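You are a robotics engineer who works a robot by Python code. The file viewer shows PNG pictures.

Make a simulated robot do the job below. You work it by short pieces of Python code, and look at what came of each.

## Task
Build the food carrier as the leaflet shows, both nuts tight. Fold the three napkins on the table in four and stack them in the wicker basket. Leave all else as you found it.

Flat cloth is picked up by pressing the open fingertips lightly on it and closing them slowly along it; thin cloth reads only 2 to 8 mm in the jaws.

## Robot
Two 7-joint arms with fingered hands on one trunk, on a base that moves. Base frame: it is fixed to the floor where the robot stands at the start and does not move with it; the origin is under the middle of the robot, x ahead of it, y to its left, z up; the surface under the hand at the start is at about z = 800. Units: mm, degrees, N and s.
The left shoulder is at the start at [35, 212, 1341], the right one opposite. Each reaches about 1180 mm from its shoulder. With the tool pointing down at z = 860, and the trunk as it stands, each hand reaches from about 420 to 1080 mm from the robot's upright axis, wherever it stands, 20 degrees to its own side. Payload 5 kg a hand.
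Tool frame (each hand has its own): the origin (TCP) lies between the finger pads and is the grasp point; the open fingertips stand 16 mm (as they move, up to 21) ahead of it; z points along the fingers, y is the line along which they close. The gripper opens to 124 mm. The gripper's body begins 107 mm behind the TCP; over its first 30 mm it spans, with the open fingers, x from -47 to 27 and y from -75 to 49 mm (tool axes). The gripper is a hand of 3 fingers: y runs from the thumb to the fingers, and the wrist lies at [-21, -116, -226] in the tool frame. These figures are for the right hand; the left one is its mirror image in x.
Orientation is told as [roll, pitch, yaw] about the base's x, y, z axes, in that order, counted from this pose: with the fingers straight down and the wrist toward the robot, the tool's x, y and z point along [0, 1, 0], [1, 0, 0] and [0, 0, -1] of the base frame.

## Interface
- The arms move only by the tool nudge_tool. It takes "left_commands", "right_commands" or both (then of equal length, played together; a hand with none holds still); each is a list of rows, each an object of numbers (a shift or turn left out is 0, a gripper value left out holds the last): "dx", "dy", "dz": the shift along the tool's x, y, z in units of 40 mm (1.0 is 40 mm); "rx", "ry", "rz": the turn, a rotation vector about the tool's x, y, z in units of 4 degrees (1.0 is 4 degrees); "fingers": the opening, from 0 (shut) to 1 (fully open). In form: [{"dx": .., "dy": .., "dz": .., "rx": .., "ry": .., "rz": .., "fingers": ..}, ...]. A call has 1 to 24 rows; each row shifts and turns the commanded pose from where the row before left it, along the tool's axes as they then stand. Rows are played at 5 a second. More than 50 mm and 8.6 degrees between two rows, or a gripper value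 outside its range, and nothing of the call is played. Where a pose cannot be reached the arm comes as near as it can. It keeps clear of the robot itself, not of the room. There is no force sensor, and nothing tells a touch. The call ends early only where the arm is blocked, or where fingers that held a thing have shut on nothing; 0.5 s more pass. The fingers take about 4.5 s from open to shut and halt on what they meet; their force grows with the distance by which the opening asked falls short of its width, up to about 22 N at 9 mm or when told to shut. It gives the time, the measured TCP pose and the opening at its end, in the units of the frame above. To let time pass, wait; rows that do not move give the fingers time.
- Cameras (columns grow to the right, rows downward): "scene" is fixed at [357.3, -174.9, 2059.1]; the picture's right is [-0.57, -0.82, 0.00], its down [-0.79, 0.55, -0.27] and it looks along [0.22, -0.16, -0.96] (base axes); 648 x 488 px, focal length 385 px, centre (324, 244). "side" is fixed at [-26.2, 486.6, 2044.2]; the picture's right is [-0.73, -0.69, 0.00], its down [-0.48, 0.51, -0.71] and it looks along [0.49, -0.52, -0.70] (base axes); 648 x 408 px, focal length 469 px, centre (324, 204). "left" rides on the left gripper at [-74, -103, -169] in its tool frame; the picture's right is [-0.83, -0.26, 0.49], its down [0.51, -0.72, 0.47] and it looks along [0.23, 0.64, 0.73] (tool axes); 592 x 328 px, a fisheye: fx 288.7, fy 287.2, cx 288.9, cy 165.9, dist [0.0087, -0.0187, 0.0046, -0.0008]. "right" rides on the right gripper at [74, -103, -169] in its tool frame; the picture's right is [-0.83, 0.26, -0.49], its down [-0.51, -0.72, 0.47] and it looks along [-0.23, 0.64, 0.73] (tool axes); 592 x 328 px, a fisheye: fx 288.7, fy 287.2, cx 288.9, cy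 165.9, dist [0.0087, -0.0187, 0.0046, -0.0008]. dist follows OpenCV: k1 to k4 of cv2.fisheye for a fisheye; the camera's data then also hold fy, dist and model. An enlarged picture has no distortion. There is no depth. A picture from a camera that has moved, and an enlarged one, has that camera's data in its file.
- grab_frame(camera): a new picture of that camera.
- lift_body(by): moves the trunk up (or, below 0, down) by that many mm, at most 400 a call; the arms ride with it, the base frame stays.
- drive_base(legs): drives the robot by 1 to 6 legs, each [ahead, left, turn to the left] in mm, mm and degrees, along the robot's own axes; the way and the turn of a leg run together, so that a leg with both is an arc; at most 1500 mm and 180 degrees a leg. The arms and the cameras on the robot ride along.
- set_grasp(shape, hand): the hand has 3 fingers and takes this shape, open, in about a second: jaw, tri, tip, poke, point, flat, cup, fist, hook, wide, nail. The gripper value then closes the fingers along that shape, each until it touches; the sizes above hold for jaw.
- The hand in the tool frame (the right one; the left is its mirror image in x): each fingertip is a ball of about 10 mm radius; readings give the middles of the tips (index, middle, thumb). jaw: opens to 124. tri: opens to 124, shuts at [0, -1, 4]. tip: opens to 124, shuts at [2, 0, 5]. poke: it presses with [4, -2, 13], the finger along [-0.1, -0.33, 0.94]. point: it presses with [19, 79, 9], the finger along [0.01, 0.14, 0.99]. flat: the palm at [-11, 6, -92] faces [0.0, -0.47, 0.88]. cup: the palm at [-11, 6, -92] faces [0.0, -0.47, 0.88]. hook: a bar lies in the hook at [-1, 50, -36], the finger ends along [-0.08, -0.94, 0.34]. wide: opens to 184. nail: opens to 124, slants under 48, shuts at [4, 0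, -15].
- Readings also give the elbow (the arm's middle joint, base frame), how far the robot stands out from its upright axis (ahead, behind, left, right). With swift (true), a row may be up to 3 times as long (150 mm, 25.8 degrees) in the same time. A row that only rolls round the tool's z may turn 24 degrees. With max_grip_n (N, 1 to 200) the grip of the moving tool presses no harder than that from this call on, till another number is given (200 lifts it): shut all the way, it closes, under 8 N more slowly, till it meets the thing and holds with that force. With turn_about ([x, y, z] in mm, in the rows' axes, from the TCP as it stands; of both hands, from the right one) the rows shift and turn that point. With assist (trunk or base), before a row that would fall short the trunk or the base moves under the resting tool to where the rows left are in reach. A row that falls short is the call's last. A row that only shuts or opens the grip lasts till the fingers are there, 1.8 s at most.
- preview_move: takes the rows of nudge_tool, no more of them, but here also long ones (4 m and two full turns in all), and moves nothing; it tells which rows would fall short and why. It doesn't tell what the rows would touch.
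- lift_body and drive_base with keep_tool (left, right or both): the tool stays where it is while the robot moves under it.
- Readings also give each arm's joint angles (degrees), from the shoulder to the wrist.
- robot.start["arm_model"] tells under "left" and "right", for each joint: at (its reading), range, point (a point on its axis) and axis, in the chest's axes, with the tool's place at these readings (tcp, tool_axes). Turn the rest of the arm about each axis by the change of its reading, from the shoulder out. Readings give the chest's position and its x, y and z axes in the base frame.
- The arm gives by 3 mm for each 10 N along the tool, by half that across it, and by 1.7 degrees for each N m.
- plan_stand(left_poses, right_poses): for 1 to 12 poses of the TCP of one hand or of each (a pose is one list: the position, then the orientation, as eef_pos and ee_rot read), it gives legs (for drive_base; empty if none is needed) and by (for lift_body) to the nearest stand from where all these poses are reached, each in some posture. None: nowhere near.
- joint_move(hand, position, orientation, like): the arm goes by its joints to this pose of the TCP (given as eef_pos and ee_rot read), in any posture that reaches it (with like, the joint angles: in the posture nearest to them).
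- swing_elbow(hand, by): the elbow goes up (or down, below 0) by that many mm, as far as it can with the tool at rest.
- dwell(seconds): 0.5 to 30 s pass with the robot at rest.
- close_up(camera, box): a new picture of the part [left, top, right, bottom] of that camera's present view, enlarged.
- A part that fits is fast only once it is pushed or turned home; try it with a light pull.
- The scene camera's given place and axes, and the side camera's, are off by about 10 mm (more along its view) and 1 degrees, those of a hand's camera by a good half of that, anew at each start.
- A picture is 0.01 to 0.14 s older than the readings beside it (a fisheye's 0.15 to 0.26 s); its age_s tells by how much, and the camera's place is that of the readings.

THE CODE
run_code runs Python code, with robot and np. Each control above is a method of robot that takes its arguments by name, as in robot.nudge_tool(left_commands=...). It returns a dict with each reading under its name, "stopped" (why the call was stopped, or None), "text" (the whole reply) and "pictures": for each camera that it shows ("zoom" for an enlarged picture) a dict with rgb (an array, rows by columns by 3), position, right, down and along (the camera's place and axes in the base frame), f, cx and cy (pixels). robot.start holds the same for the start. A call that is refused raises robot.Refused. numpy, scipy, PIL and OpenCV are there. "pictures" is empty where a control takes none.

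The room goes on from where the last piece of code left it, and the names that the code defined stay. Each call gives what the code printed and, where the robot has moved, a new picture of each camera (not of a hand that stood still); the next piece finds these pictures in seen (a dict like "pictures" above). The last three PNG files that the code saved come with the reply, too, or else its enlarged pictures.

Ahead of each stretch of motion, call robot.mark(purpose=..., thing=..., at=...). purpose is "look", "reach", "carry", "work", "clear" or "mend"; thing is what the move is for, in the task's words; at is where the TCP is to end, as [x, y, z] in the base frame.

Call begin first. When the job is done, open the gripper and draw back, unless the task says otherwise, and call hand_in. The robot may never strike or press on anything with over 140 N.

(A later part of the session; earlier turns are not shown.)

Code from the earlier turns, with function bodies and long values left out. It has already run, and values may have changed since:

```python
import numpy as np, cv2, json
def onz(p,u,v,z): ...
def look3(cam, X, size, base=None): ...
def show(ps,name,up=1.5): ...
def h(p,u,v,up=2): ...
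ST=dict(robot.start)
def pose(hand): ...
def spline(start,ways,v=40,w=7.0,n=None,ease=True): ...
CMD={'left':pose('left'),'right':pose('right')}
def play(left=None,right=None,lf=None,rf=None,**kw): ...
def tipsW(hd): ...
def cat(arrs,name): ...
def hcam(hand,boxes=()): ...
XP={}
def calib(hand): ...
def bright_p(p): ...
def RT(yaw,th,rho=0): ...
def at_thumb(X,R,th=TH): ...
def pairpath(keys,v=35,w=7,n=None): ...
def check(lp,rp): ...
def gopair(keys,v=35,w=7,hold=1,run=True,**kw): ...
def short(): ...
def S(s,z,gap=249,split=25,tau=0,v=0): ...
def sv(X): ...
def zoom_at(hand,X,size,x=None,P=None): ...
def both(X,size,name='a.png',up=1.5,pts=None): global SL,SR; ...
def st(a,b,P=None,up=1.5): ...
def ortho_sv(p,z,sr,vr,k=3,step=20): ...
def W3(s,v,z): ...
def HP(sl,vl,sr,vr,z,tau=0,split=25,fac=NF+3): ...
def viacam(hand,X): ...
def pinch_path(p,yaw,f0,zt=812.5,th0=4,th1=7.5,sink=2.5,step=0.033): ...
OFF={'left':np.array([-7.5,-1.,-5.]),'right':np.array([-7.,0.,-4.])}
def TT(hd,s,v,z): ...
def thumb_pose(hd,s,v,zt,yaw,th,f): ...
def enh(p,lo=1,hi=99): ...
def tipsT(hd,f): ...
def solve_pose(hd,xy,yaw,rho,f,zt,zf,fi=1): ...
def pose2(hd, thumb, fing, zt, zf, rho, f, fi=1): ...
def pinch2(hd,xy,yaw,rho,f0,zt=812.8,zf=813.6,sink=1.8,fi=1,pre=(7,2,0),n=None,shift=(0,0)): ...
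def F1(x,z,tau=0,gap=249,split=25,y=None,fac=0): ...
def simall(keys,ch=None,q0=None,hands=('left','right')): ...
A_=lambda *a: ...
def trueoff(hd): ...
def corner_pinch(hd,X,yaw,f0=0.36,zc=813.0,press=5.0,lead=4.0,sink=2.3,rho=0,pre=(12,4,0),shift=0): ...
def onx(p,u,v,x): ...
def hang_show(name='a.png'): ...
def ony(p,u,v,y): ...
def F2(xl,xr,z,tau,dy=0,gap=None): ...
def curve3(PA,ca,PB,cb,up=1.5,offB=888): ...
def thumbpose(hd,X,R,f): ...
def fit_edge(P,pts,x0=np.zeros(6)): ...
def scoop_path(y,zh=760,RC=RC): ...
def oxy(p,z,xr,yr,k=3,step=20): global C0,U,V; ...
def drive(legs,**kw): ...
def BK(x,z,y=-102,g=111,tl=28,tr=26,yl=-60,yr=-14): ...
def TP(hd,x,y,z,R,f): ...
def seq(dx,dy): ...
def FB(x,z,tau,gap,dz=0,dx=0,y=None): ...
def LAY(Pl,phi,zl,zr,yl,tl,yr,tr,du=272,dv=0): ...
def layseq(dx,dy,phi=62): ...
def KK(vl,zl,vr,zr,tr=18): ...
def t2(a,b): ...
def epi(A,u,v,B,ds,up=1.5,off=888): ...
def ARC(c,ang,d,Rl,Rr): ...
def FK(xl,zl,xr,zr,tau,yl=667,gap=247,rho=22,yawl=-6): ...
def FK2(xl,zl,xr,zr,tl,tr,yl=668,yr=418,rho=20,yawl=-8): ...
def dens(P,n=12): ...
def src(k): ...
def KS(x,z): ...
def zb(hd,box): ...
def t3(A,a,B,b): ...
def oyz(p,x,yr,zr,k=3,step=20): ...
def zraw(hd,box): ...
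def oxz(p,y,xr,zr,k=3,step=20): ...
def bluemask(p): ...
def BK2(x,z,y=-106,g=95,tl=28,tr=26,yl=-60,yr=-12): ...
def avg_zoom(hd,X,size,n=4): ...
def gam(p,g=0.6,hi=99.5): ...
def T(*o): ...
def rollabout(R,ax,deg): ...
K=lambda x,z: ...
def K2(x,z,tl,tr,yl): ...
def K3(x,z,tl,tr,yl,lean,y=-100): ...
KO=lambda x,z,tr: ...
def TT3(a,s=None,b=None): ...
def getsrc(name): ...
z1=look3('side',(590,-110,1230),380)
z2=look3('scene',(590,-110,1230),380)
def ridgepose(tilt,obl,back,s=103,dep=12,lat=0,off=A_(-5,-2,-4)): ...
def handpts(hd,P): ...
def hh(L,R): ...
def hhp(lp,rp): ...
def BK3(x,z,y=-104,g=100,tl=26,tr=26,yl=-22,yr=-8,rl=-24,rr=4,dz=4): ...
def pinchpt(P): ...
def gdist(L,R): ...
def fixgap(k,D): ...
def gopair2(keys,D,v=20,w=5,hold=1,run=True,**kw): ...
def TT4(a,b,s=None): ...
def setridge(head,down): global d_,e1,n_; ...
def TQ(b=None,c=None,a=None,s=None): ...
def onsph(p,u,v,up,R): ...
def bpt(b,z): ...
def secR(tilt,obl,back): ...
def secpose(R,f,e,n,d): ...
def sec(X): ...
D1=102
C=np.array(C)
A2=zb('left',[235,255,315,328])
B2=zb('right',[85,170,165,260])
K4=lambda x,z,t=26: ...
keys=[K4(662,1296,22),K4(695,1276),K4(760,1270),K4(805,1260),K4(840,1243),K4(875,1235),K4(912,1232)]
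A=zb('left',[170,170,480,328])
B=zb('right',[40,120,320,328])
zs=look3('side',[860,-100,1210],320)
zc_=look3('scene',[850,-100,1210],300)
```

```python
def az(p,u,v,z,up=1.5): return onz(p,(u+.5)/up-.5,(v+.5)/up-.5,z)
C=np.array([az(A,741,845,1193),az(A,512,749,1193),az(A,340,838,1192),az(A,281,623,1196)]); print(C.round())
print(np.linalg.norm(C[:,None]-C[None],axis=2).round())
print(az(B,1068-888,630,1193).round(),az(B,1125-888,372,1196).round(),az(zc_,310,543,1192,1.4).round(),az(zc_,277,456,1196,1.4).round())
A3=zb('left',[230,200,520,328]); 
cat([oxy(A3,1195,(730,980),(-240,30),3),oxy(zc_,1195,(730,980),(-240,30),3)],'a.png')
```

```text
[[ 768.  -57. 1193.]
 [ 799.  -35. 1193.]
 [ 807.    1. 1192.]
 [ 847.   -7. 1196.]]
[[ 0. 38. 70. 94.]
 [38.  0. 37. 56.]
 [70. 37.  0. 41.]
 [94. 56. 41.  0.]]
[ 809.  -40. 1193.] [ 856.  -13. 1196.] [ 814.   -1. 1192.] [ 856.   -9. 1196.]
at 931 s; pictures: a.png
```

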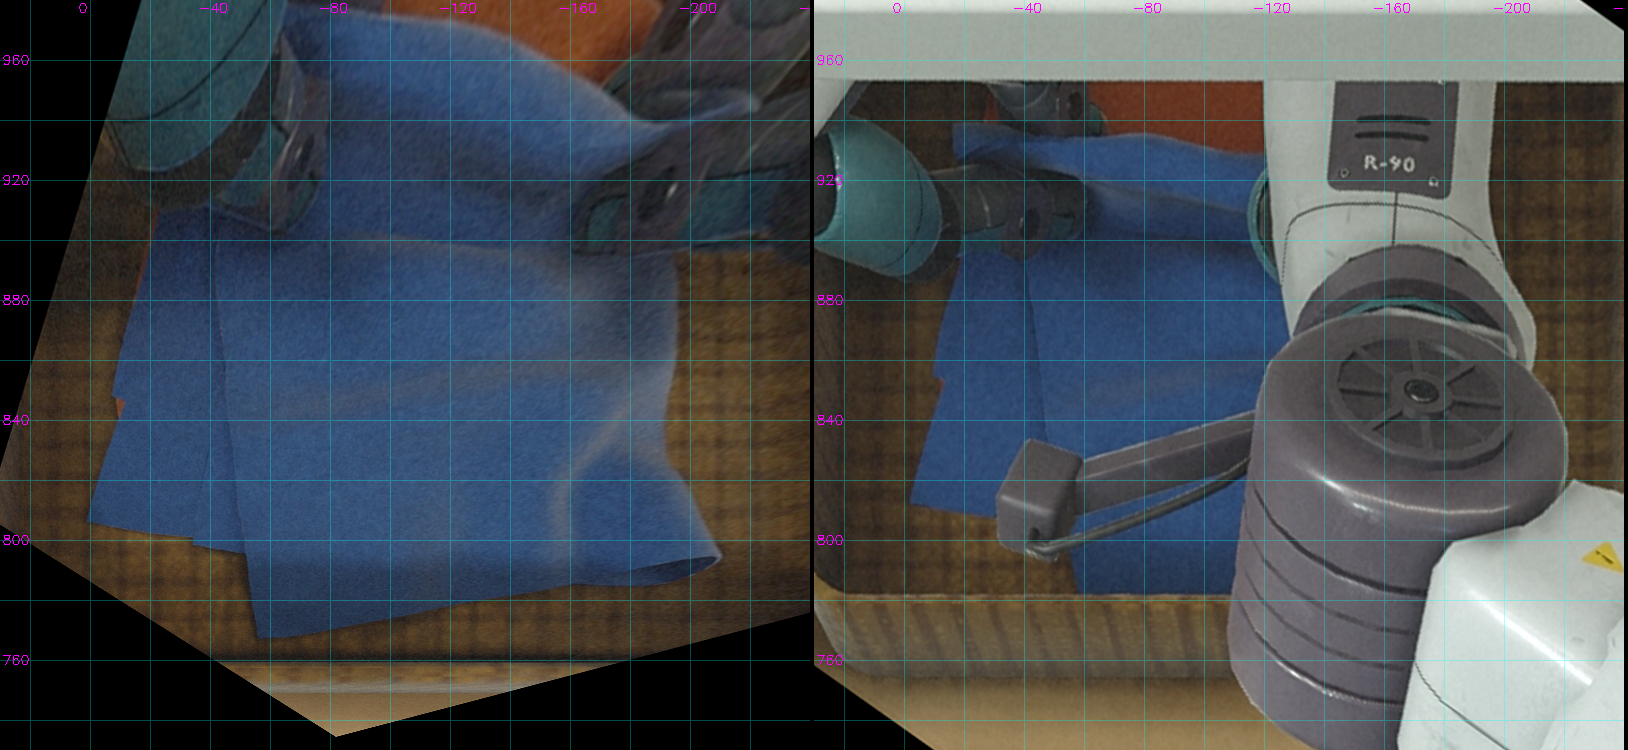

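```python
OFF['left']=trueoff('left'); print(OFF['left'], tipsW('left')+OFF['left'])
t0=tipsW('left')[2]+OFF['left']; R0_=CMD['left'][1]; Rs=RT(-28,21,-12); f=0.30
p0=CMD['left']
a=[(p0[0]+R0_@A_(0,k,0)+A_(0,0,z),R0_) for k,z in((1.5,0),(4,1),(7,3))]
w1=TP('left',t0[0]-2,t0[1]+2,t0[2]+22,R0_,f); w2=TP('left',868,-60,1238,Rs,f); w3=TP('left',864,-63,1208,Rs,f)
lp=a+spline(a[-1],[w1,w2,w3],v=11,w=5)
print(len(lp),hhp(lp,[CMD['right']]),hh(TP('left',898,-50,1203,Rs,f),CMD['right']))
robot.mark(purpose='work',thing='blue napkin: even the corners',at=list(TP('left',898,-50,1203,Rs,f)[0].round()))
if check(lp+[TP('left',898,-50,1203,Rs,f)],None):
    r=play(left=lp+[w3],lf=[f]); short(); print(r['stopped'], (pose('left')[0]-CMD['left'][0]).round(1))
    A=zb('left',[170,170,480,328]); B=zb('right',[20,120,320,328]); show([gam(A,0.7),gam(B,0.7)],'a.png',1.5)
```

```text
[-10.25  -1.58  -1.99] [[ 905.51  -60.7  1230.92]
 [ 912.92  -45.47 1222.86]
 [ 890.29  -52.1  1220.41]]
12 (-3, 'cam', 'cam') (17, 'cam', 'cam')
L err   0 clr   12 wallB   @12/13 mg  48 j2 q [104, 26, -83, 70, 79, -37, 22] E [461, 370, 1338]
l [897.1, -72.2, 1225.5] [-11.9, -20.9, -27.8] w 37.1 E [ 455.  388. 1341.] tips [[-7.4, 28.1, 5.5], [15.9, 28.6, 5.1], [-0.3, -30.3, 3.3]] | cmd [ 897.7  -72.9 1224.5]
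r [912.0, -154.7, 1228.3] [3.7, -26.2, -6.8] w 0.0 E [ 398. -478. 1440.] tips [[8.1, -2.3, 3.6], [-16.4, 5.5, 4.7], [-5.2, -16.9, 4.4]] | cmd [ 912.  -155.5 1228. ]
t 933.9
None [-0.6  0.7  1. ]
at 934 s; pictures: scene, left, side, a.png
```

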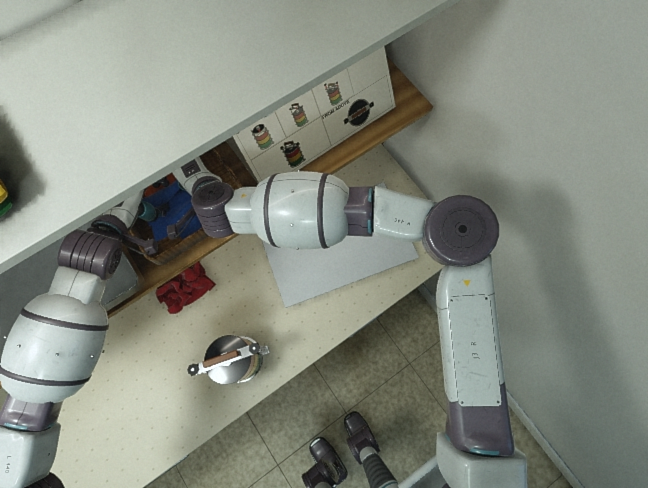

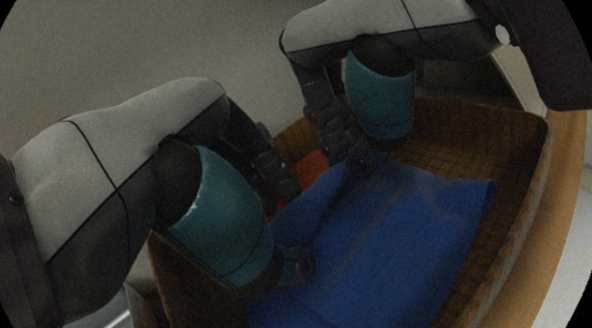

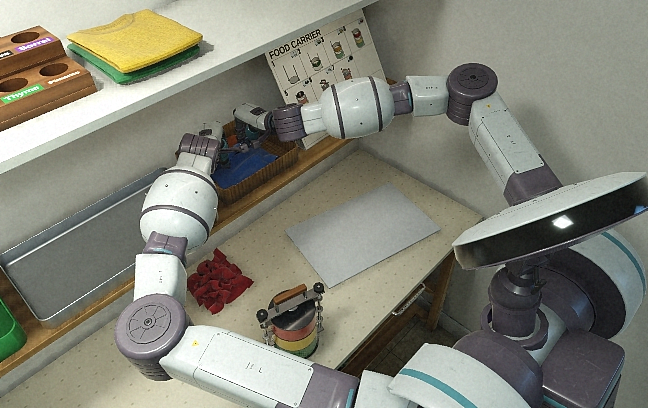

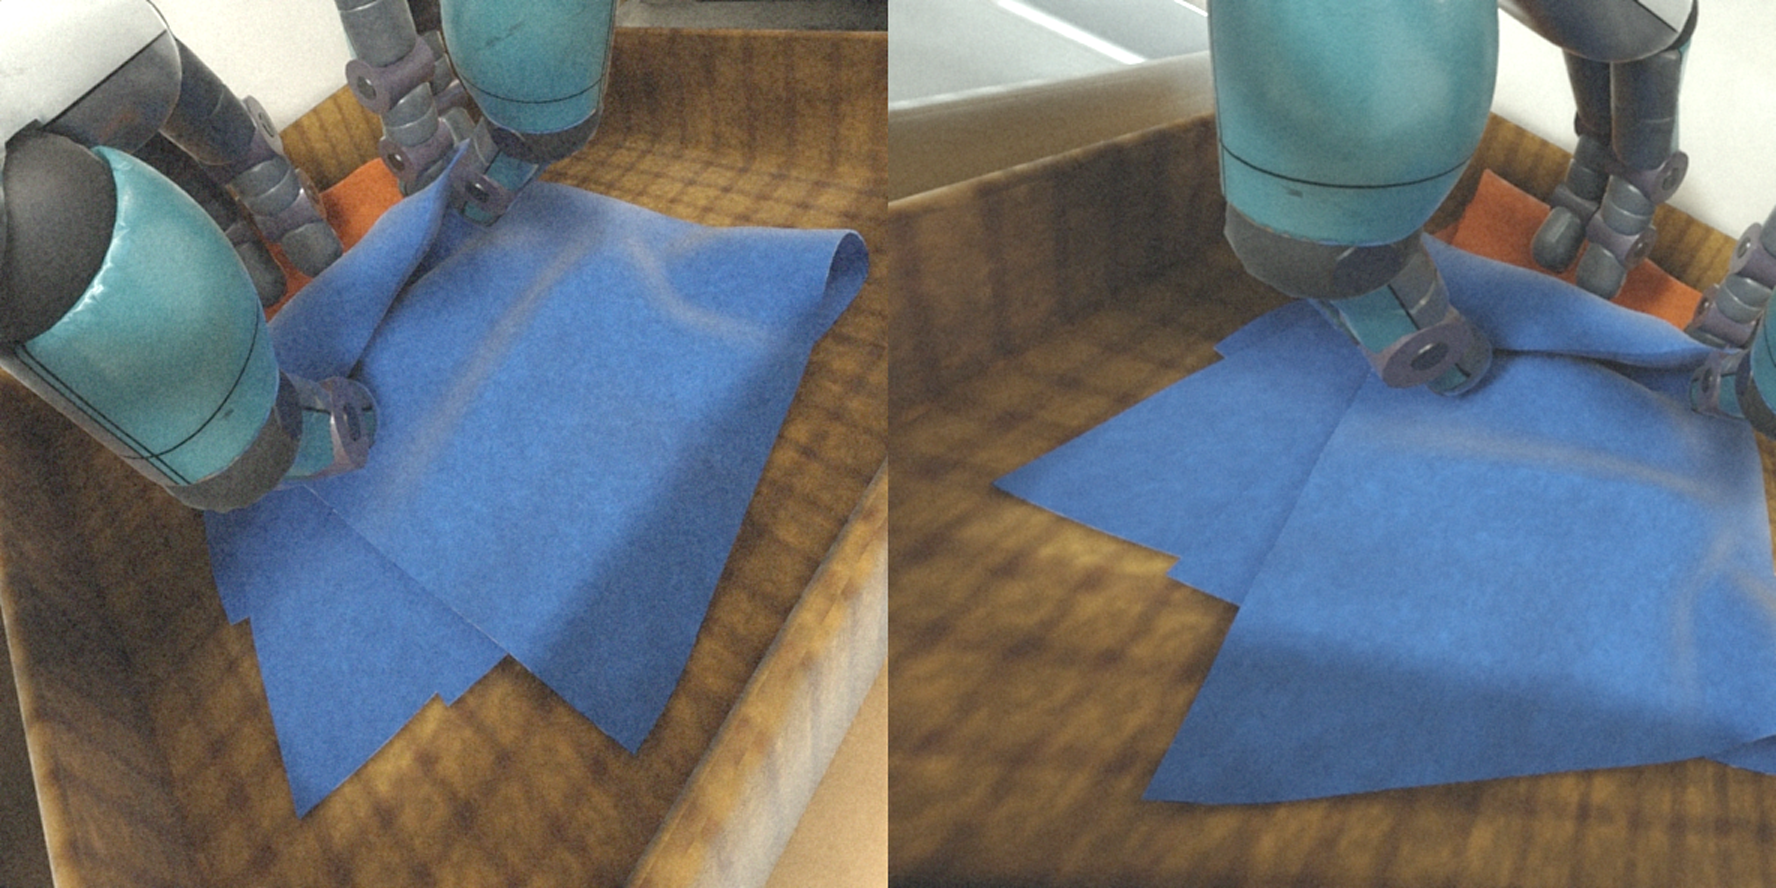

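```python
Rs=RT(-31,22,-14)
for z in(1203,1200.5,1198.5,1196.5):
    w=TP('left',864,-62,z,Rs,f); r=play(left=[w,w]); g_=pose('left')[0]-CMD['left'][0]; print(z,g_.round(1),ST['left_fingertips'][2])
    if g_[2]>1.7: break
zt=z
A=zb('left',[170,170,480,328]); B=zb('right',[20,120,320,328]); show([gam(A,0.7),gam(B,0.7)],'a.png',1.5)
print(hh(pose('left'),pose('right')))
```

```text
1203 [-0.6  0.8  2. ] [-0.5, -29.3, 2.8]
(11, 'cam', 'cam')
at 935 s; pictures: scene, left, side, a.png
```

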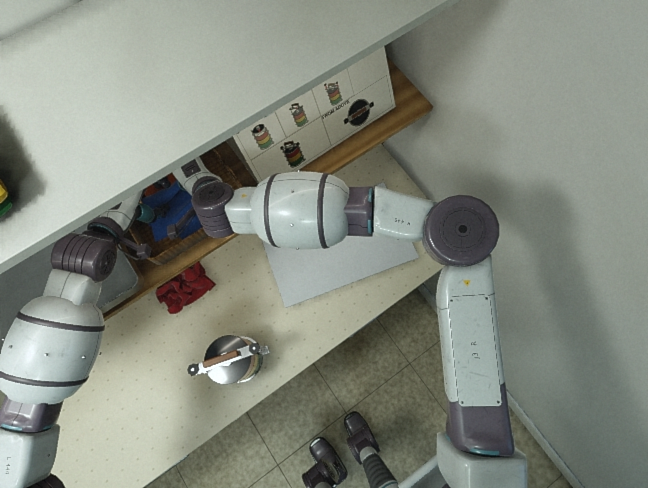

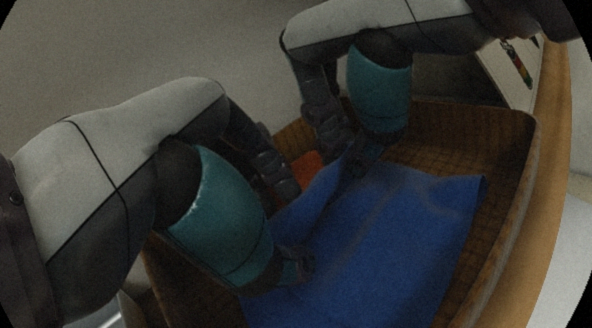

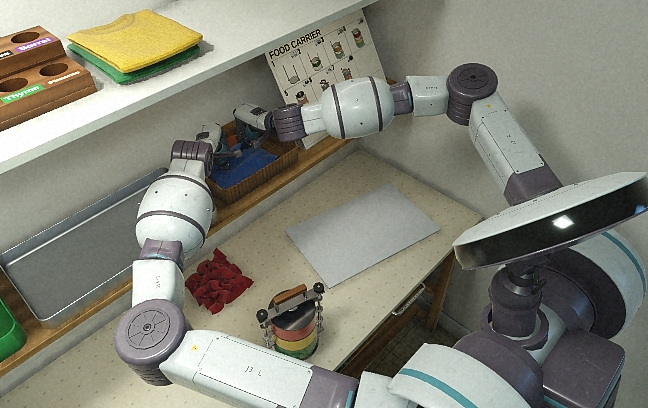

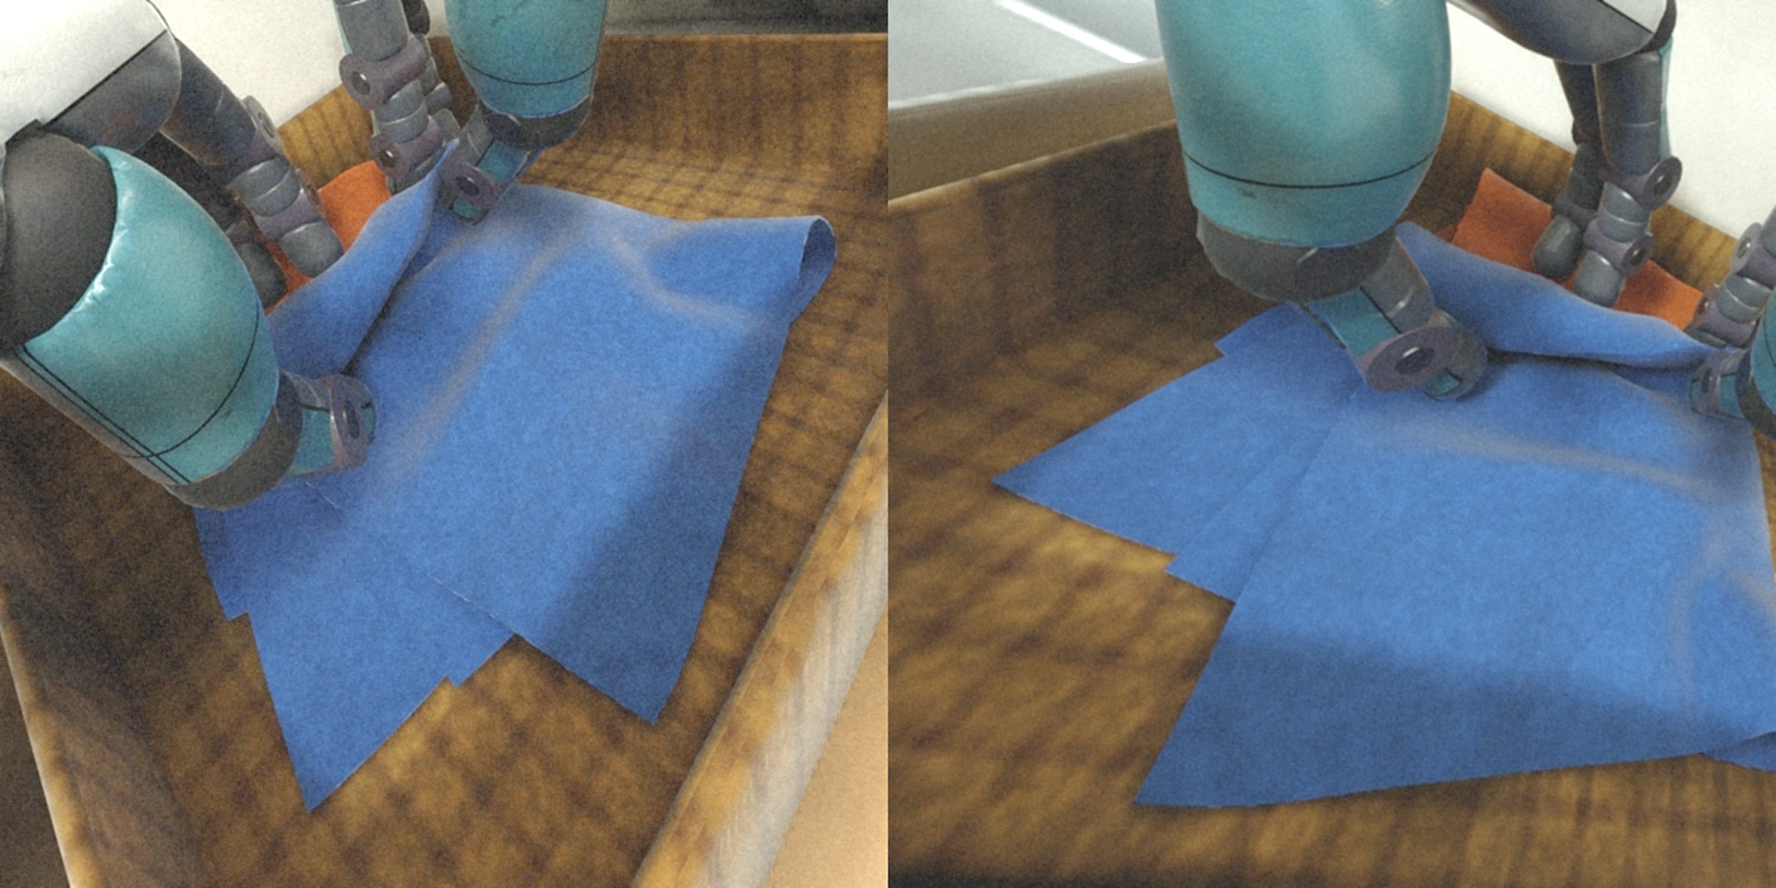

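```python
ws=[TP('left',864+dx,-62+dy,1203,Rs,f) for dx,dy in((4,1.7),(9,3.7),(15,6))]
r=play(left=ws+[ws[-1]]); print((pose('left')[0]-CMD['left'][0]).round(1))
B0=B
A=zb('left',[170,170,480,328]); B=zb('right',[20,120,320,328]); show([gam(B0,0.7),gam(B,0.7)],'a.png',1.5)
```

```text
[-1.7 -0.3  1.9]
at 936 s; pictures: scene, left, side, a.png
```

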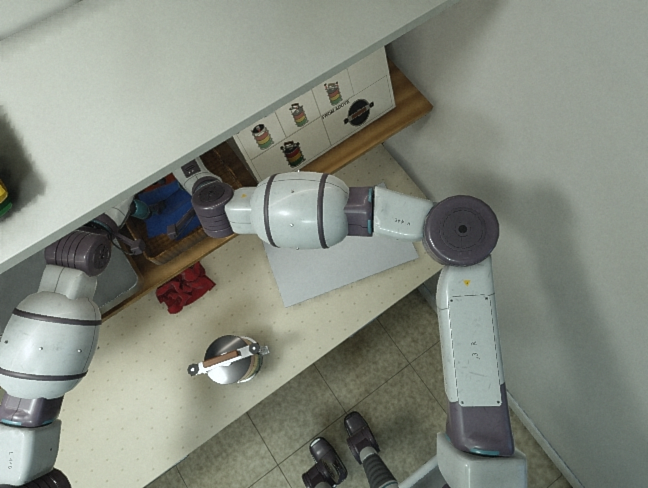

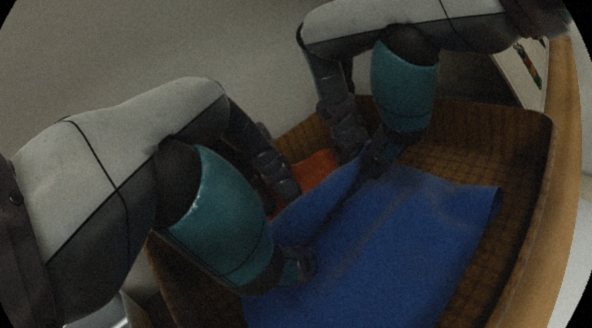

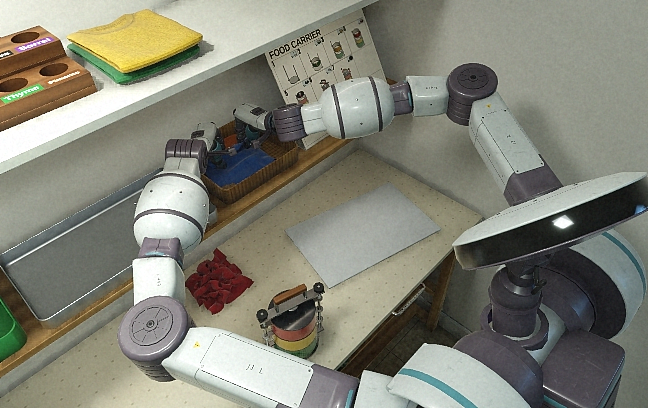

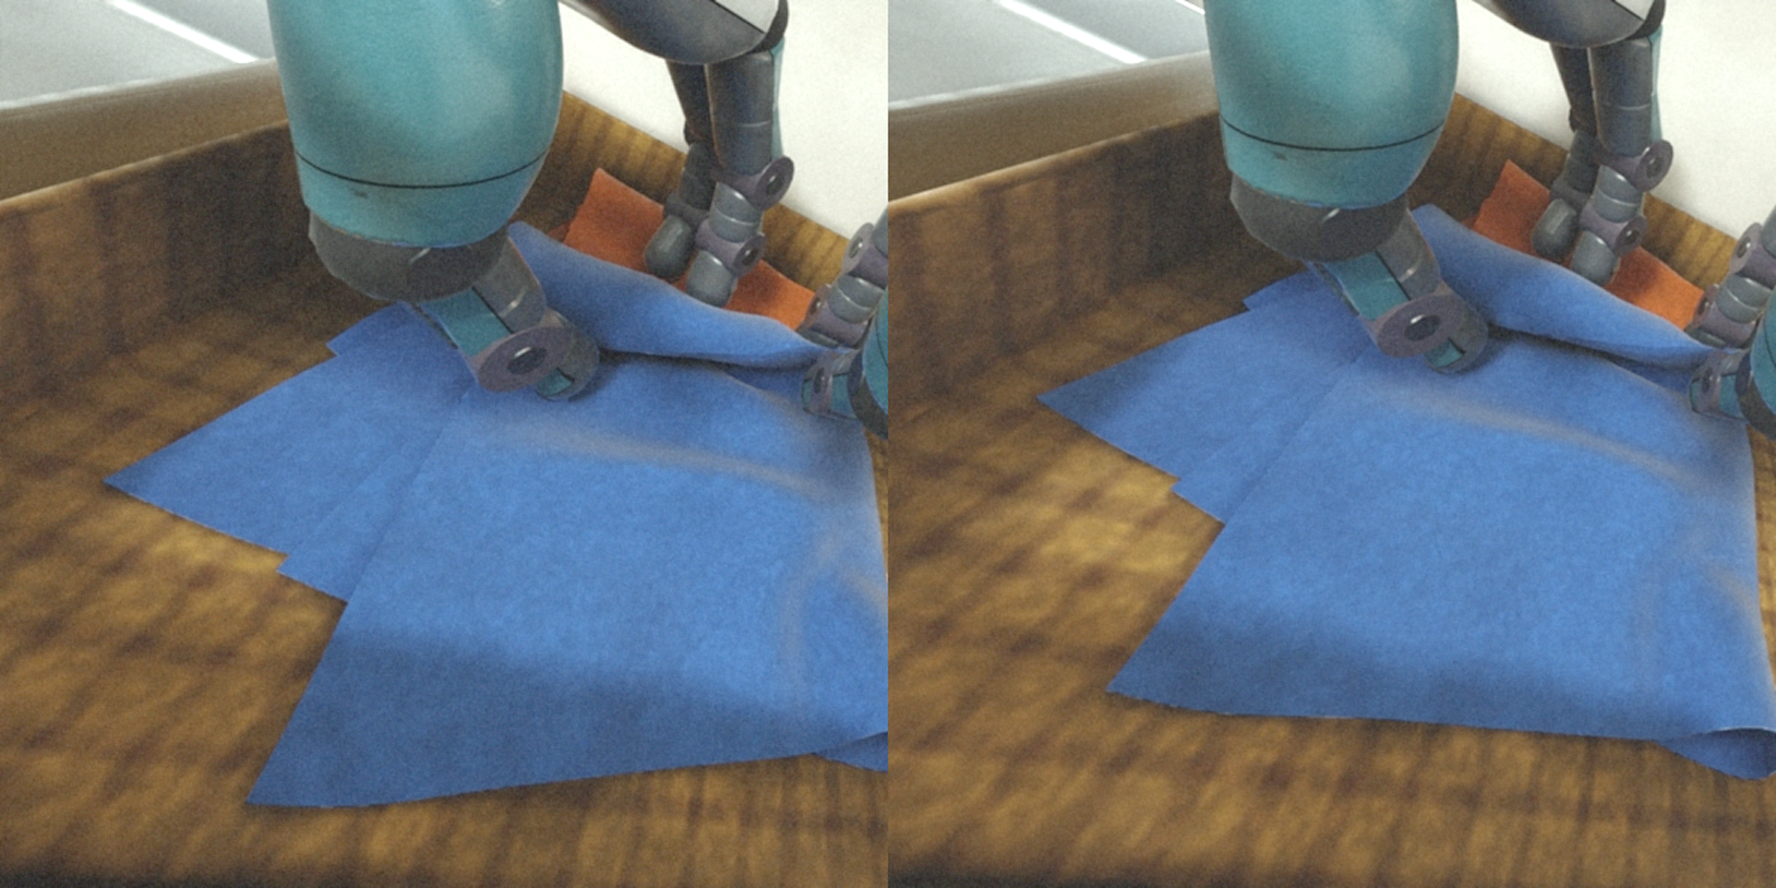

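```python
Rf=RT(-30,30,-16); f=0.30
k1=TP('left',879,-55,1211,Rs,f); k2=TP('left',896,-50,1215,Rf,f); k3=TP('left',916,-46,1219,Rf,f)
r1=(CMD['right'][0]+A_(-3,0,-2),RT(-5,14,5))
simall([('k1',(k1,None)),('k2',(k2,r1)),('k3',(k3,r1))])
print(hh(k1,CMD['right']),hh(k2,r1),hh(k3,r1))
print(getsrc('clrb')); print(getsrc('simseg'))
cat([oxy(A,1195,(730,980),(-220,30),3),oxy(B,1195,(730,980),(-220,30),3)],'a.png')
print(az(B,1107-888,691,1191).round(),az(B,1173-888,490,1193).round(),az(B,1038-888,398,1191).round(),az(B,1243-888,298,1196).round())
```

```text
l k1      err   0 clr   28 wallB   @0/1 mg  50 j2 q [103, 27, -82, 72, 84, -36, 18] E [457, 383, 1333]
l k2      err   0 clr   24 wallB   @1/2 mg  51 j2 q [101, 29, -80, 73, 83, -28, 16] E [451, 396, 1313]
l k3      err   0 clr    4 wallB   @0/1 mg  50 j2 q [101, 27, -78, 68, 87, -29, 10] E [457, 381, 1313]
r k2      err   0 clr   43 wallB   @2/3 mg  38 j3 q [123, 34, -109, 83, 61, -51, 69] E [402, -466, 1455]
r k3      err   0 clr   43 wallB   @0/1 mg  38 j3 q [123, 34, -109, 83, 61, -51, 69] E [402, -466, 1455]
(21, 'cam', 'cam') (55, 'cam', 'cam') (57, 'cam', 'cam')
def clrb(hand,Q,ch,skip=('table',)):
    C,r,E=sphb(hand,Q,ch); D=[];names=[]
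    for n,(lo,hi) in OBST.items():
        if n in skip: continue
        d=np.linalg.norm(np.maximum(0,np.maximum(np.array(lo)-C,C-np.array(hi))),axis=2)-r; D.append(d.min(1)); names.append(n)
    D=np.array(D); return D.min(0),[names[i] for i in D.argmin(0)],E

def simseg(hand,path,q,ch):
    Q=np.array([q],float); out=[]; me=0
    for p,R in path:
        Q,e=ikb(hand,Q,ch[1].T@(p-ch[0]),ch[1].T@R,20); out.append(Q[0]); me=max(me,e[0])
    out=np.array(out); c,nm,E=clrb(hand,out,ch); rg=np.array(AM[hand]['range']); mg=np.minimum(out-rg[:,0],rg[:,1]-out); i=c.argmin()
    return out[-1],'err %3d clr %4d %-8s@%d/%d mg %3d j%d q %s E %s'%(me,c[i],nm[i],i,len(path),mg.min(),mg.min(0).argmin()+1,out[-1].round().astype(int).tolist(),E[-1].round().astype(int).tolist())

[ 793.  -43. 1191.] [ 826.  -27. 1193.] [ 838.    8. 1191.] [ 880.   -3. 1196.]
at 936 s; pictures: a.png
```

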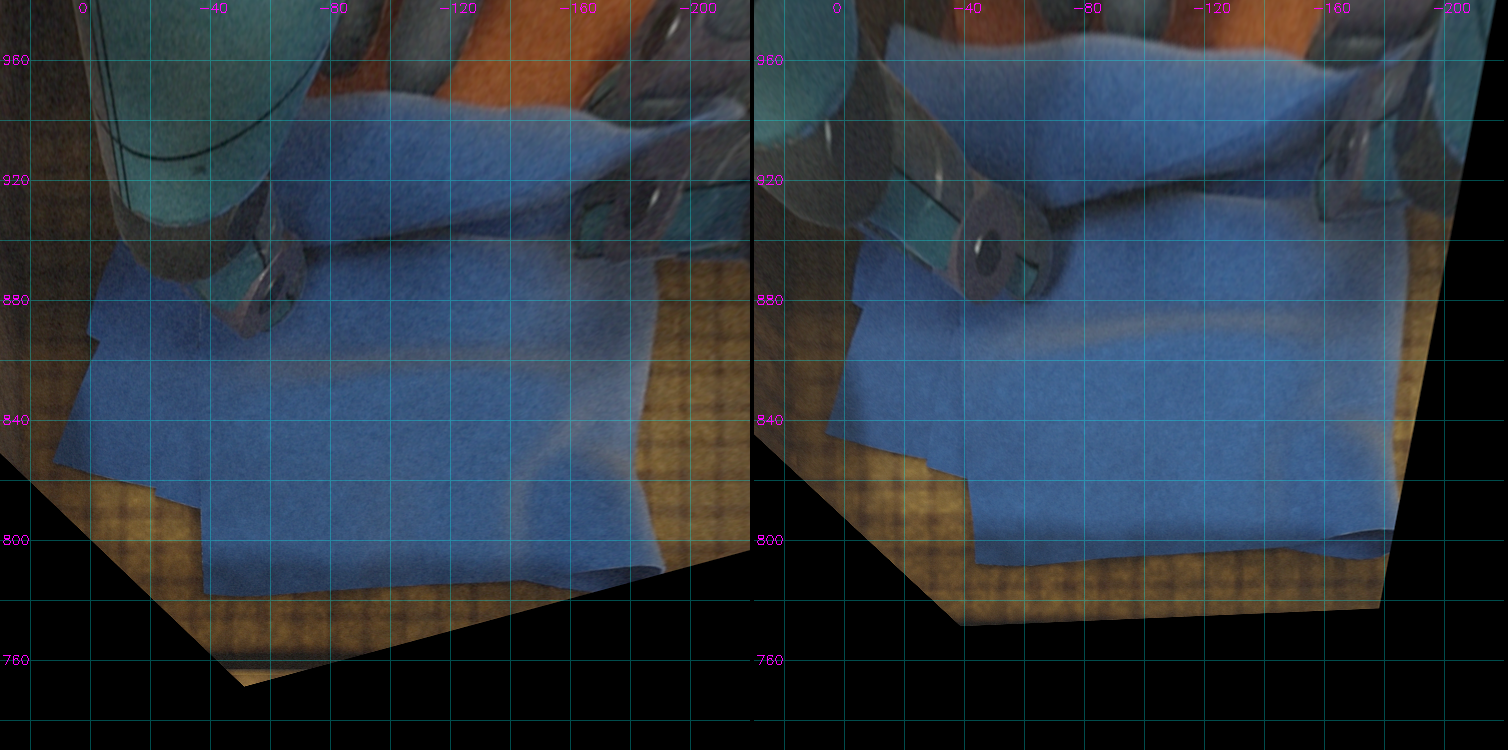

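```python
Rf2=RT(-30,36,-16)
k0=TP('left',879,-56,1209,Rs,f); k2=TP('left',898,-52,1212,RT(-30,29,-15),f); k3=TP('left',921,-48,1216,Rf2,f)
lp=[k0]+spline(k0,[k2,k3],v=8,w=4); rp=spline(CMD['right'],[r1],n=len(lp))
print(hhp(lp,rp))
if check(lp,rp):
    r=play(left=lp+[k3],right=rp+[r1]); short(); print(r['stopped'])
    A=zb('left',[170,170,480,328]); B=zb('right',[20,120,320,328]); show([gam(A,0.7),gam(B,0.7)],'a.png',1.5)
    zs=look3('side',[880,-100,1210],240); zc_=look3('scene',[870,-90,1210],240); show([gam(zc_,0.7),gam(zs,0.7)],'b.png',1.4)
```

```text
(20, 'cam', 'cam')
L err   0 clr    9 wallB   @7/8 mg  50 j2 q [98, 28, -78, 70, 85, -22, 9] E [452, 390, 1297]
R err   0 clr   43 wallB   @7/8 mg  38 j3 q [122, 34, -108, 83, 61, -52, 69] E [402, -466, 1454]
l [949.3, -55.2, 1239.7] [-15.9, -35.9, -29.9] w 36.0 E [ 451.  391. 1296.] tips [[-7.4, 28.1, 5.5], [16.3, 28.0, 5.9], [-0.1, -29.8, 3.9]] | cmd [ 950.4  -56.1 1238.7]
r [908.9, -154.5, 1226.9] [4.7, -14.2, -5.1] w 0.0 E [ 403. -465. 1455.] tips [[8.4, -0.9, 3.3], [-16.4, 5.5, 4.7], [-5.2, -16.9, 4.4]] | cmd [ 909.  -155.5 1226. ]
t 938.1
None
at 938 s; pictures: scene, right, left, side, a.png, b.png
```

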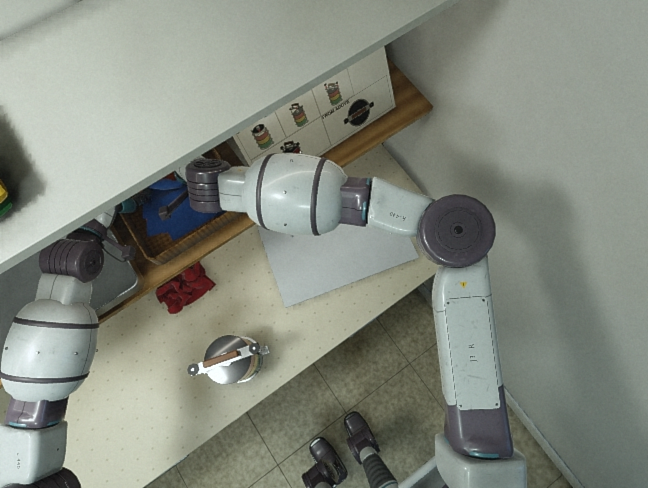

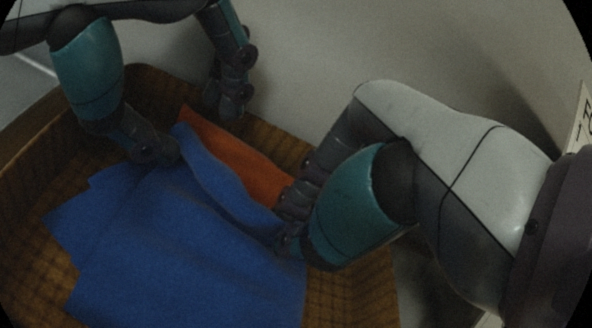

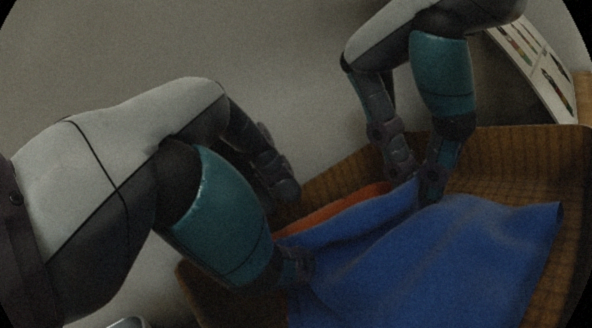

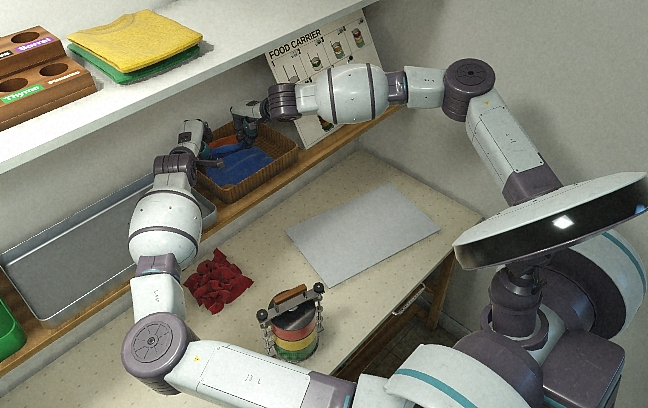

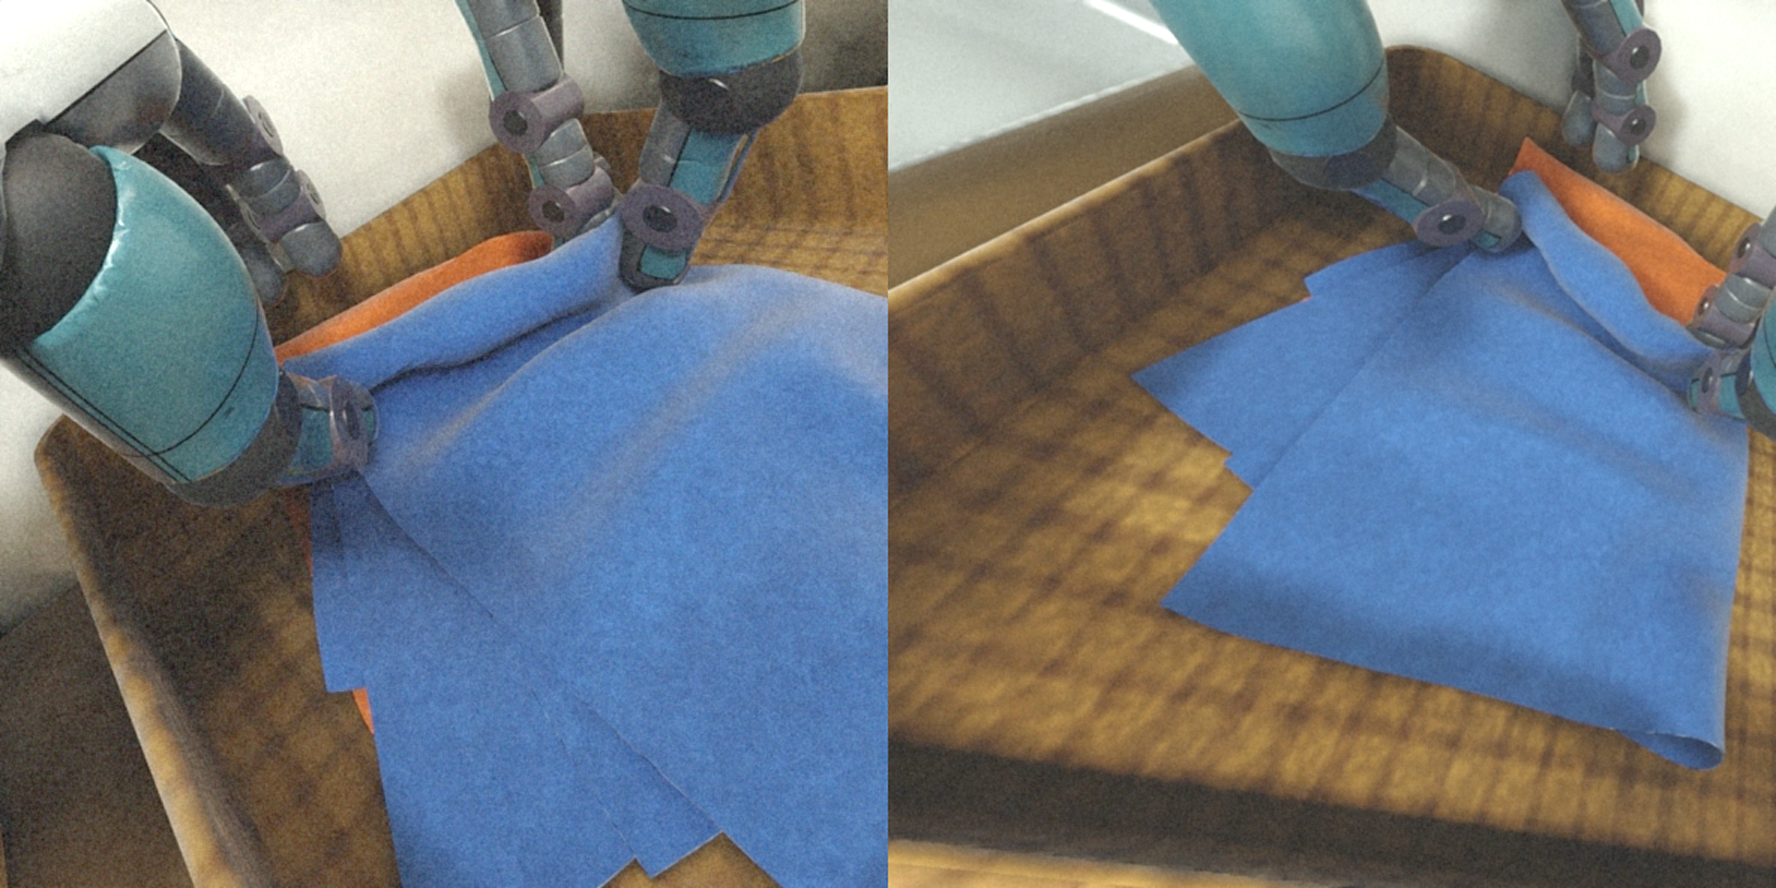

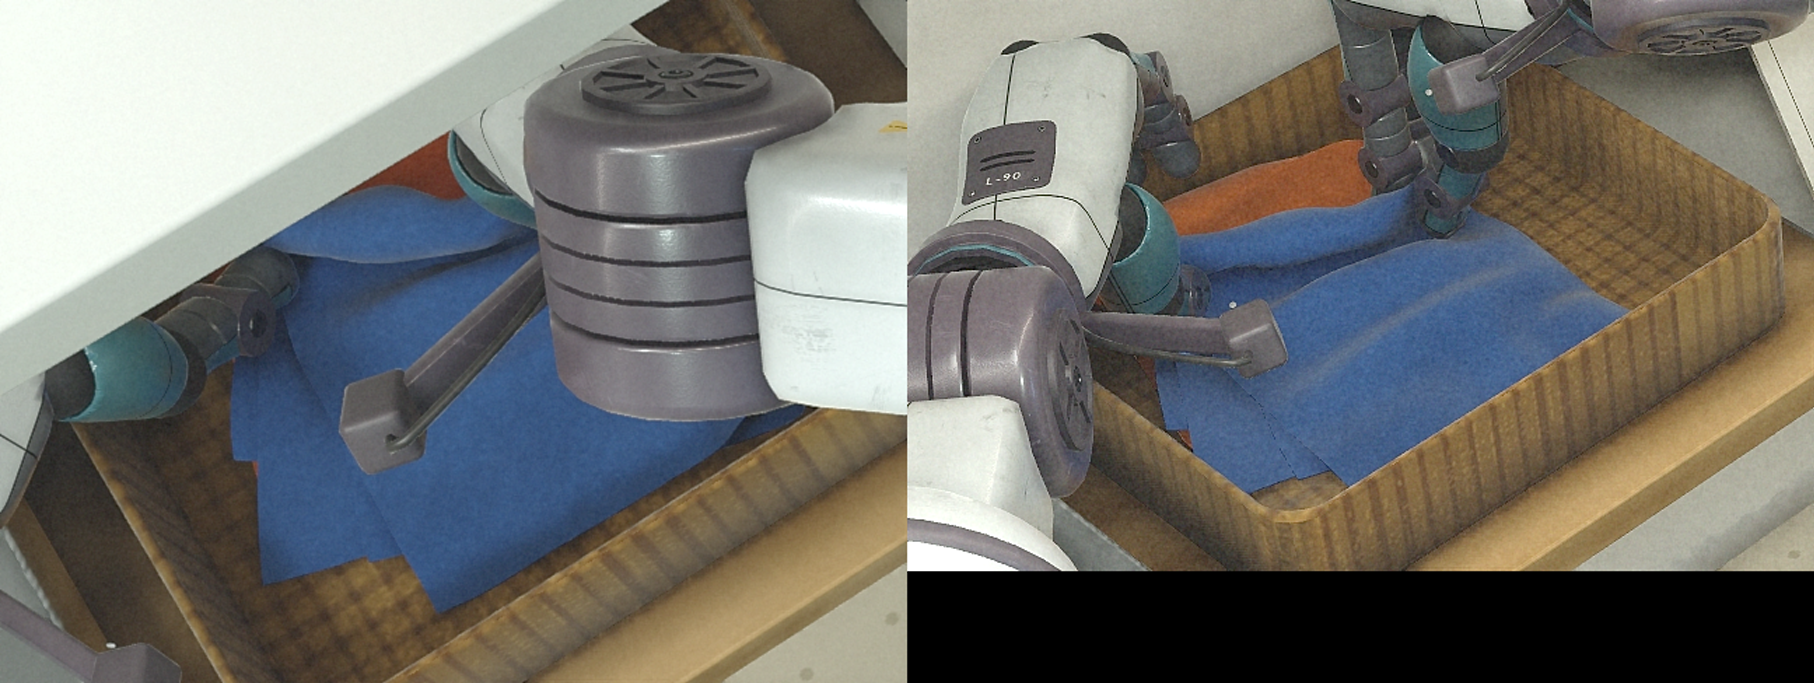

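```python
cat([oxy(z2,1192,(740,980),(-220,30),3),oxy(zc_,1192,(740,980),(-220,30),3)],'a.png')
cat([oxy(z1,1192,(740,980),(-220,30),3),oxy(zs,1192,(740,980),(-220,30),3)],'b.png')
```

```text
at 938 s; pictures: a.png, b.png
```

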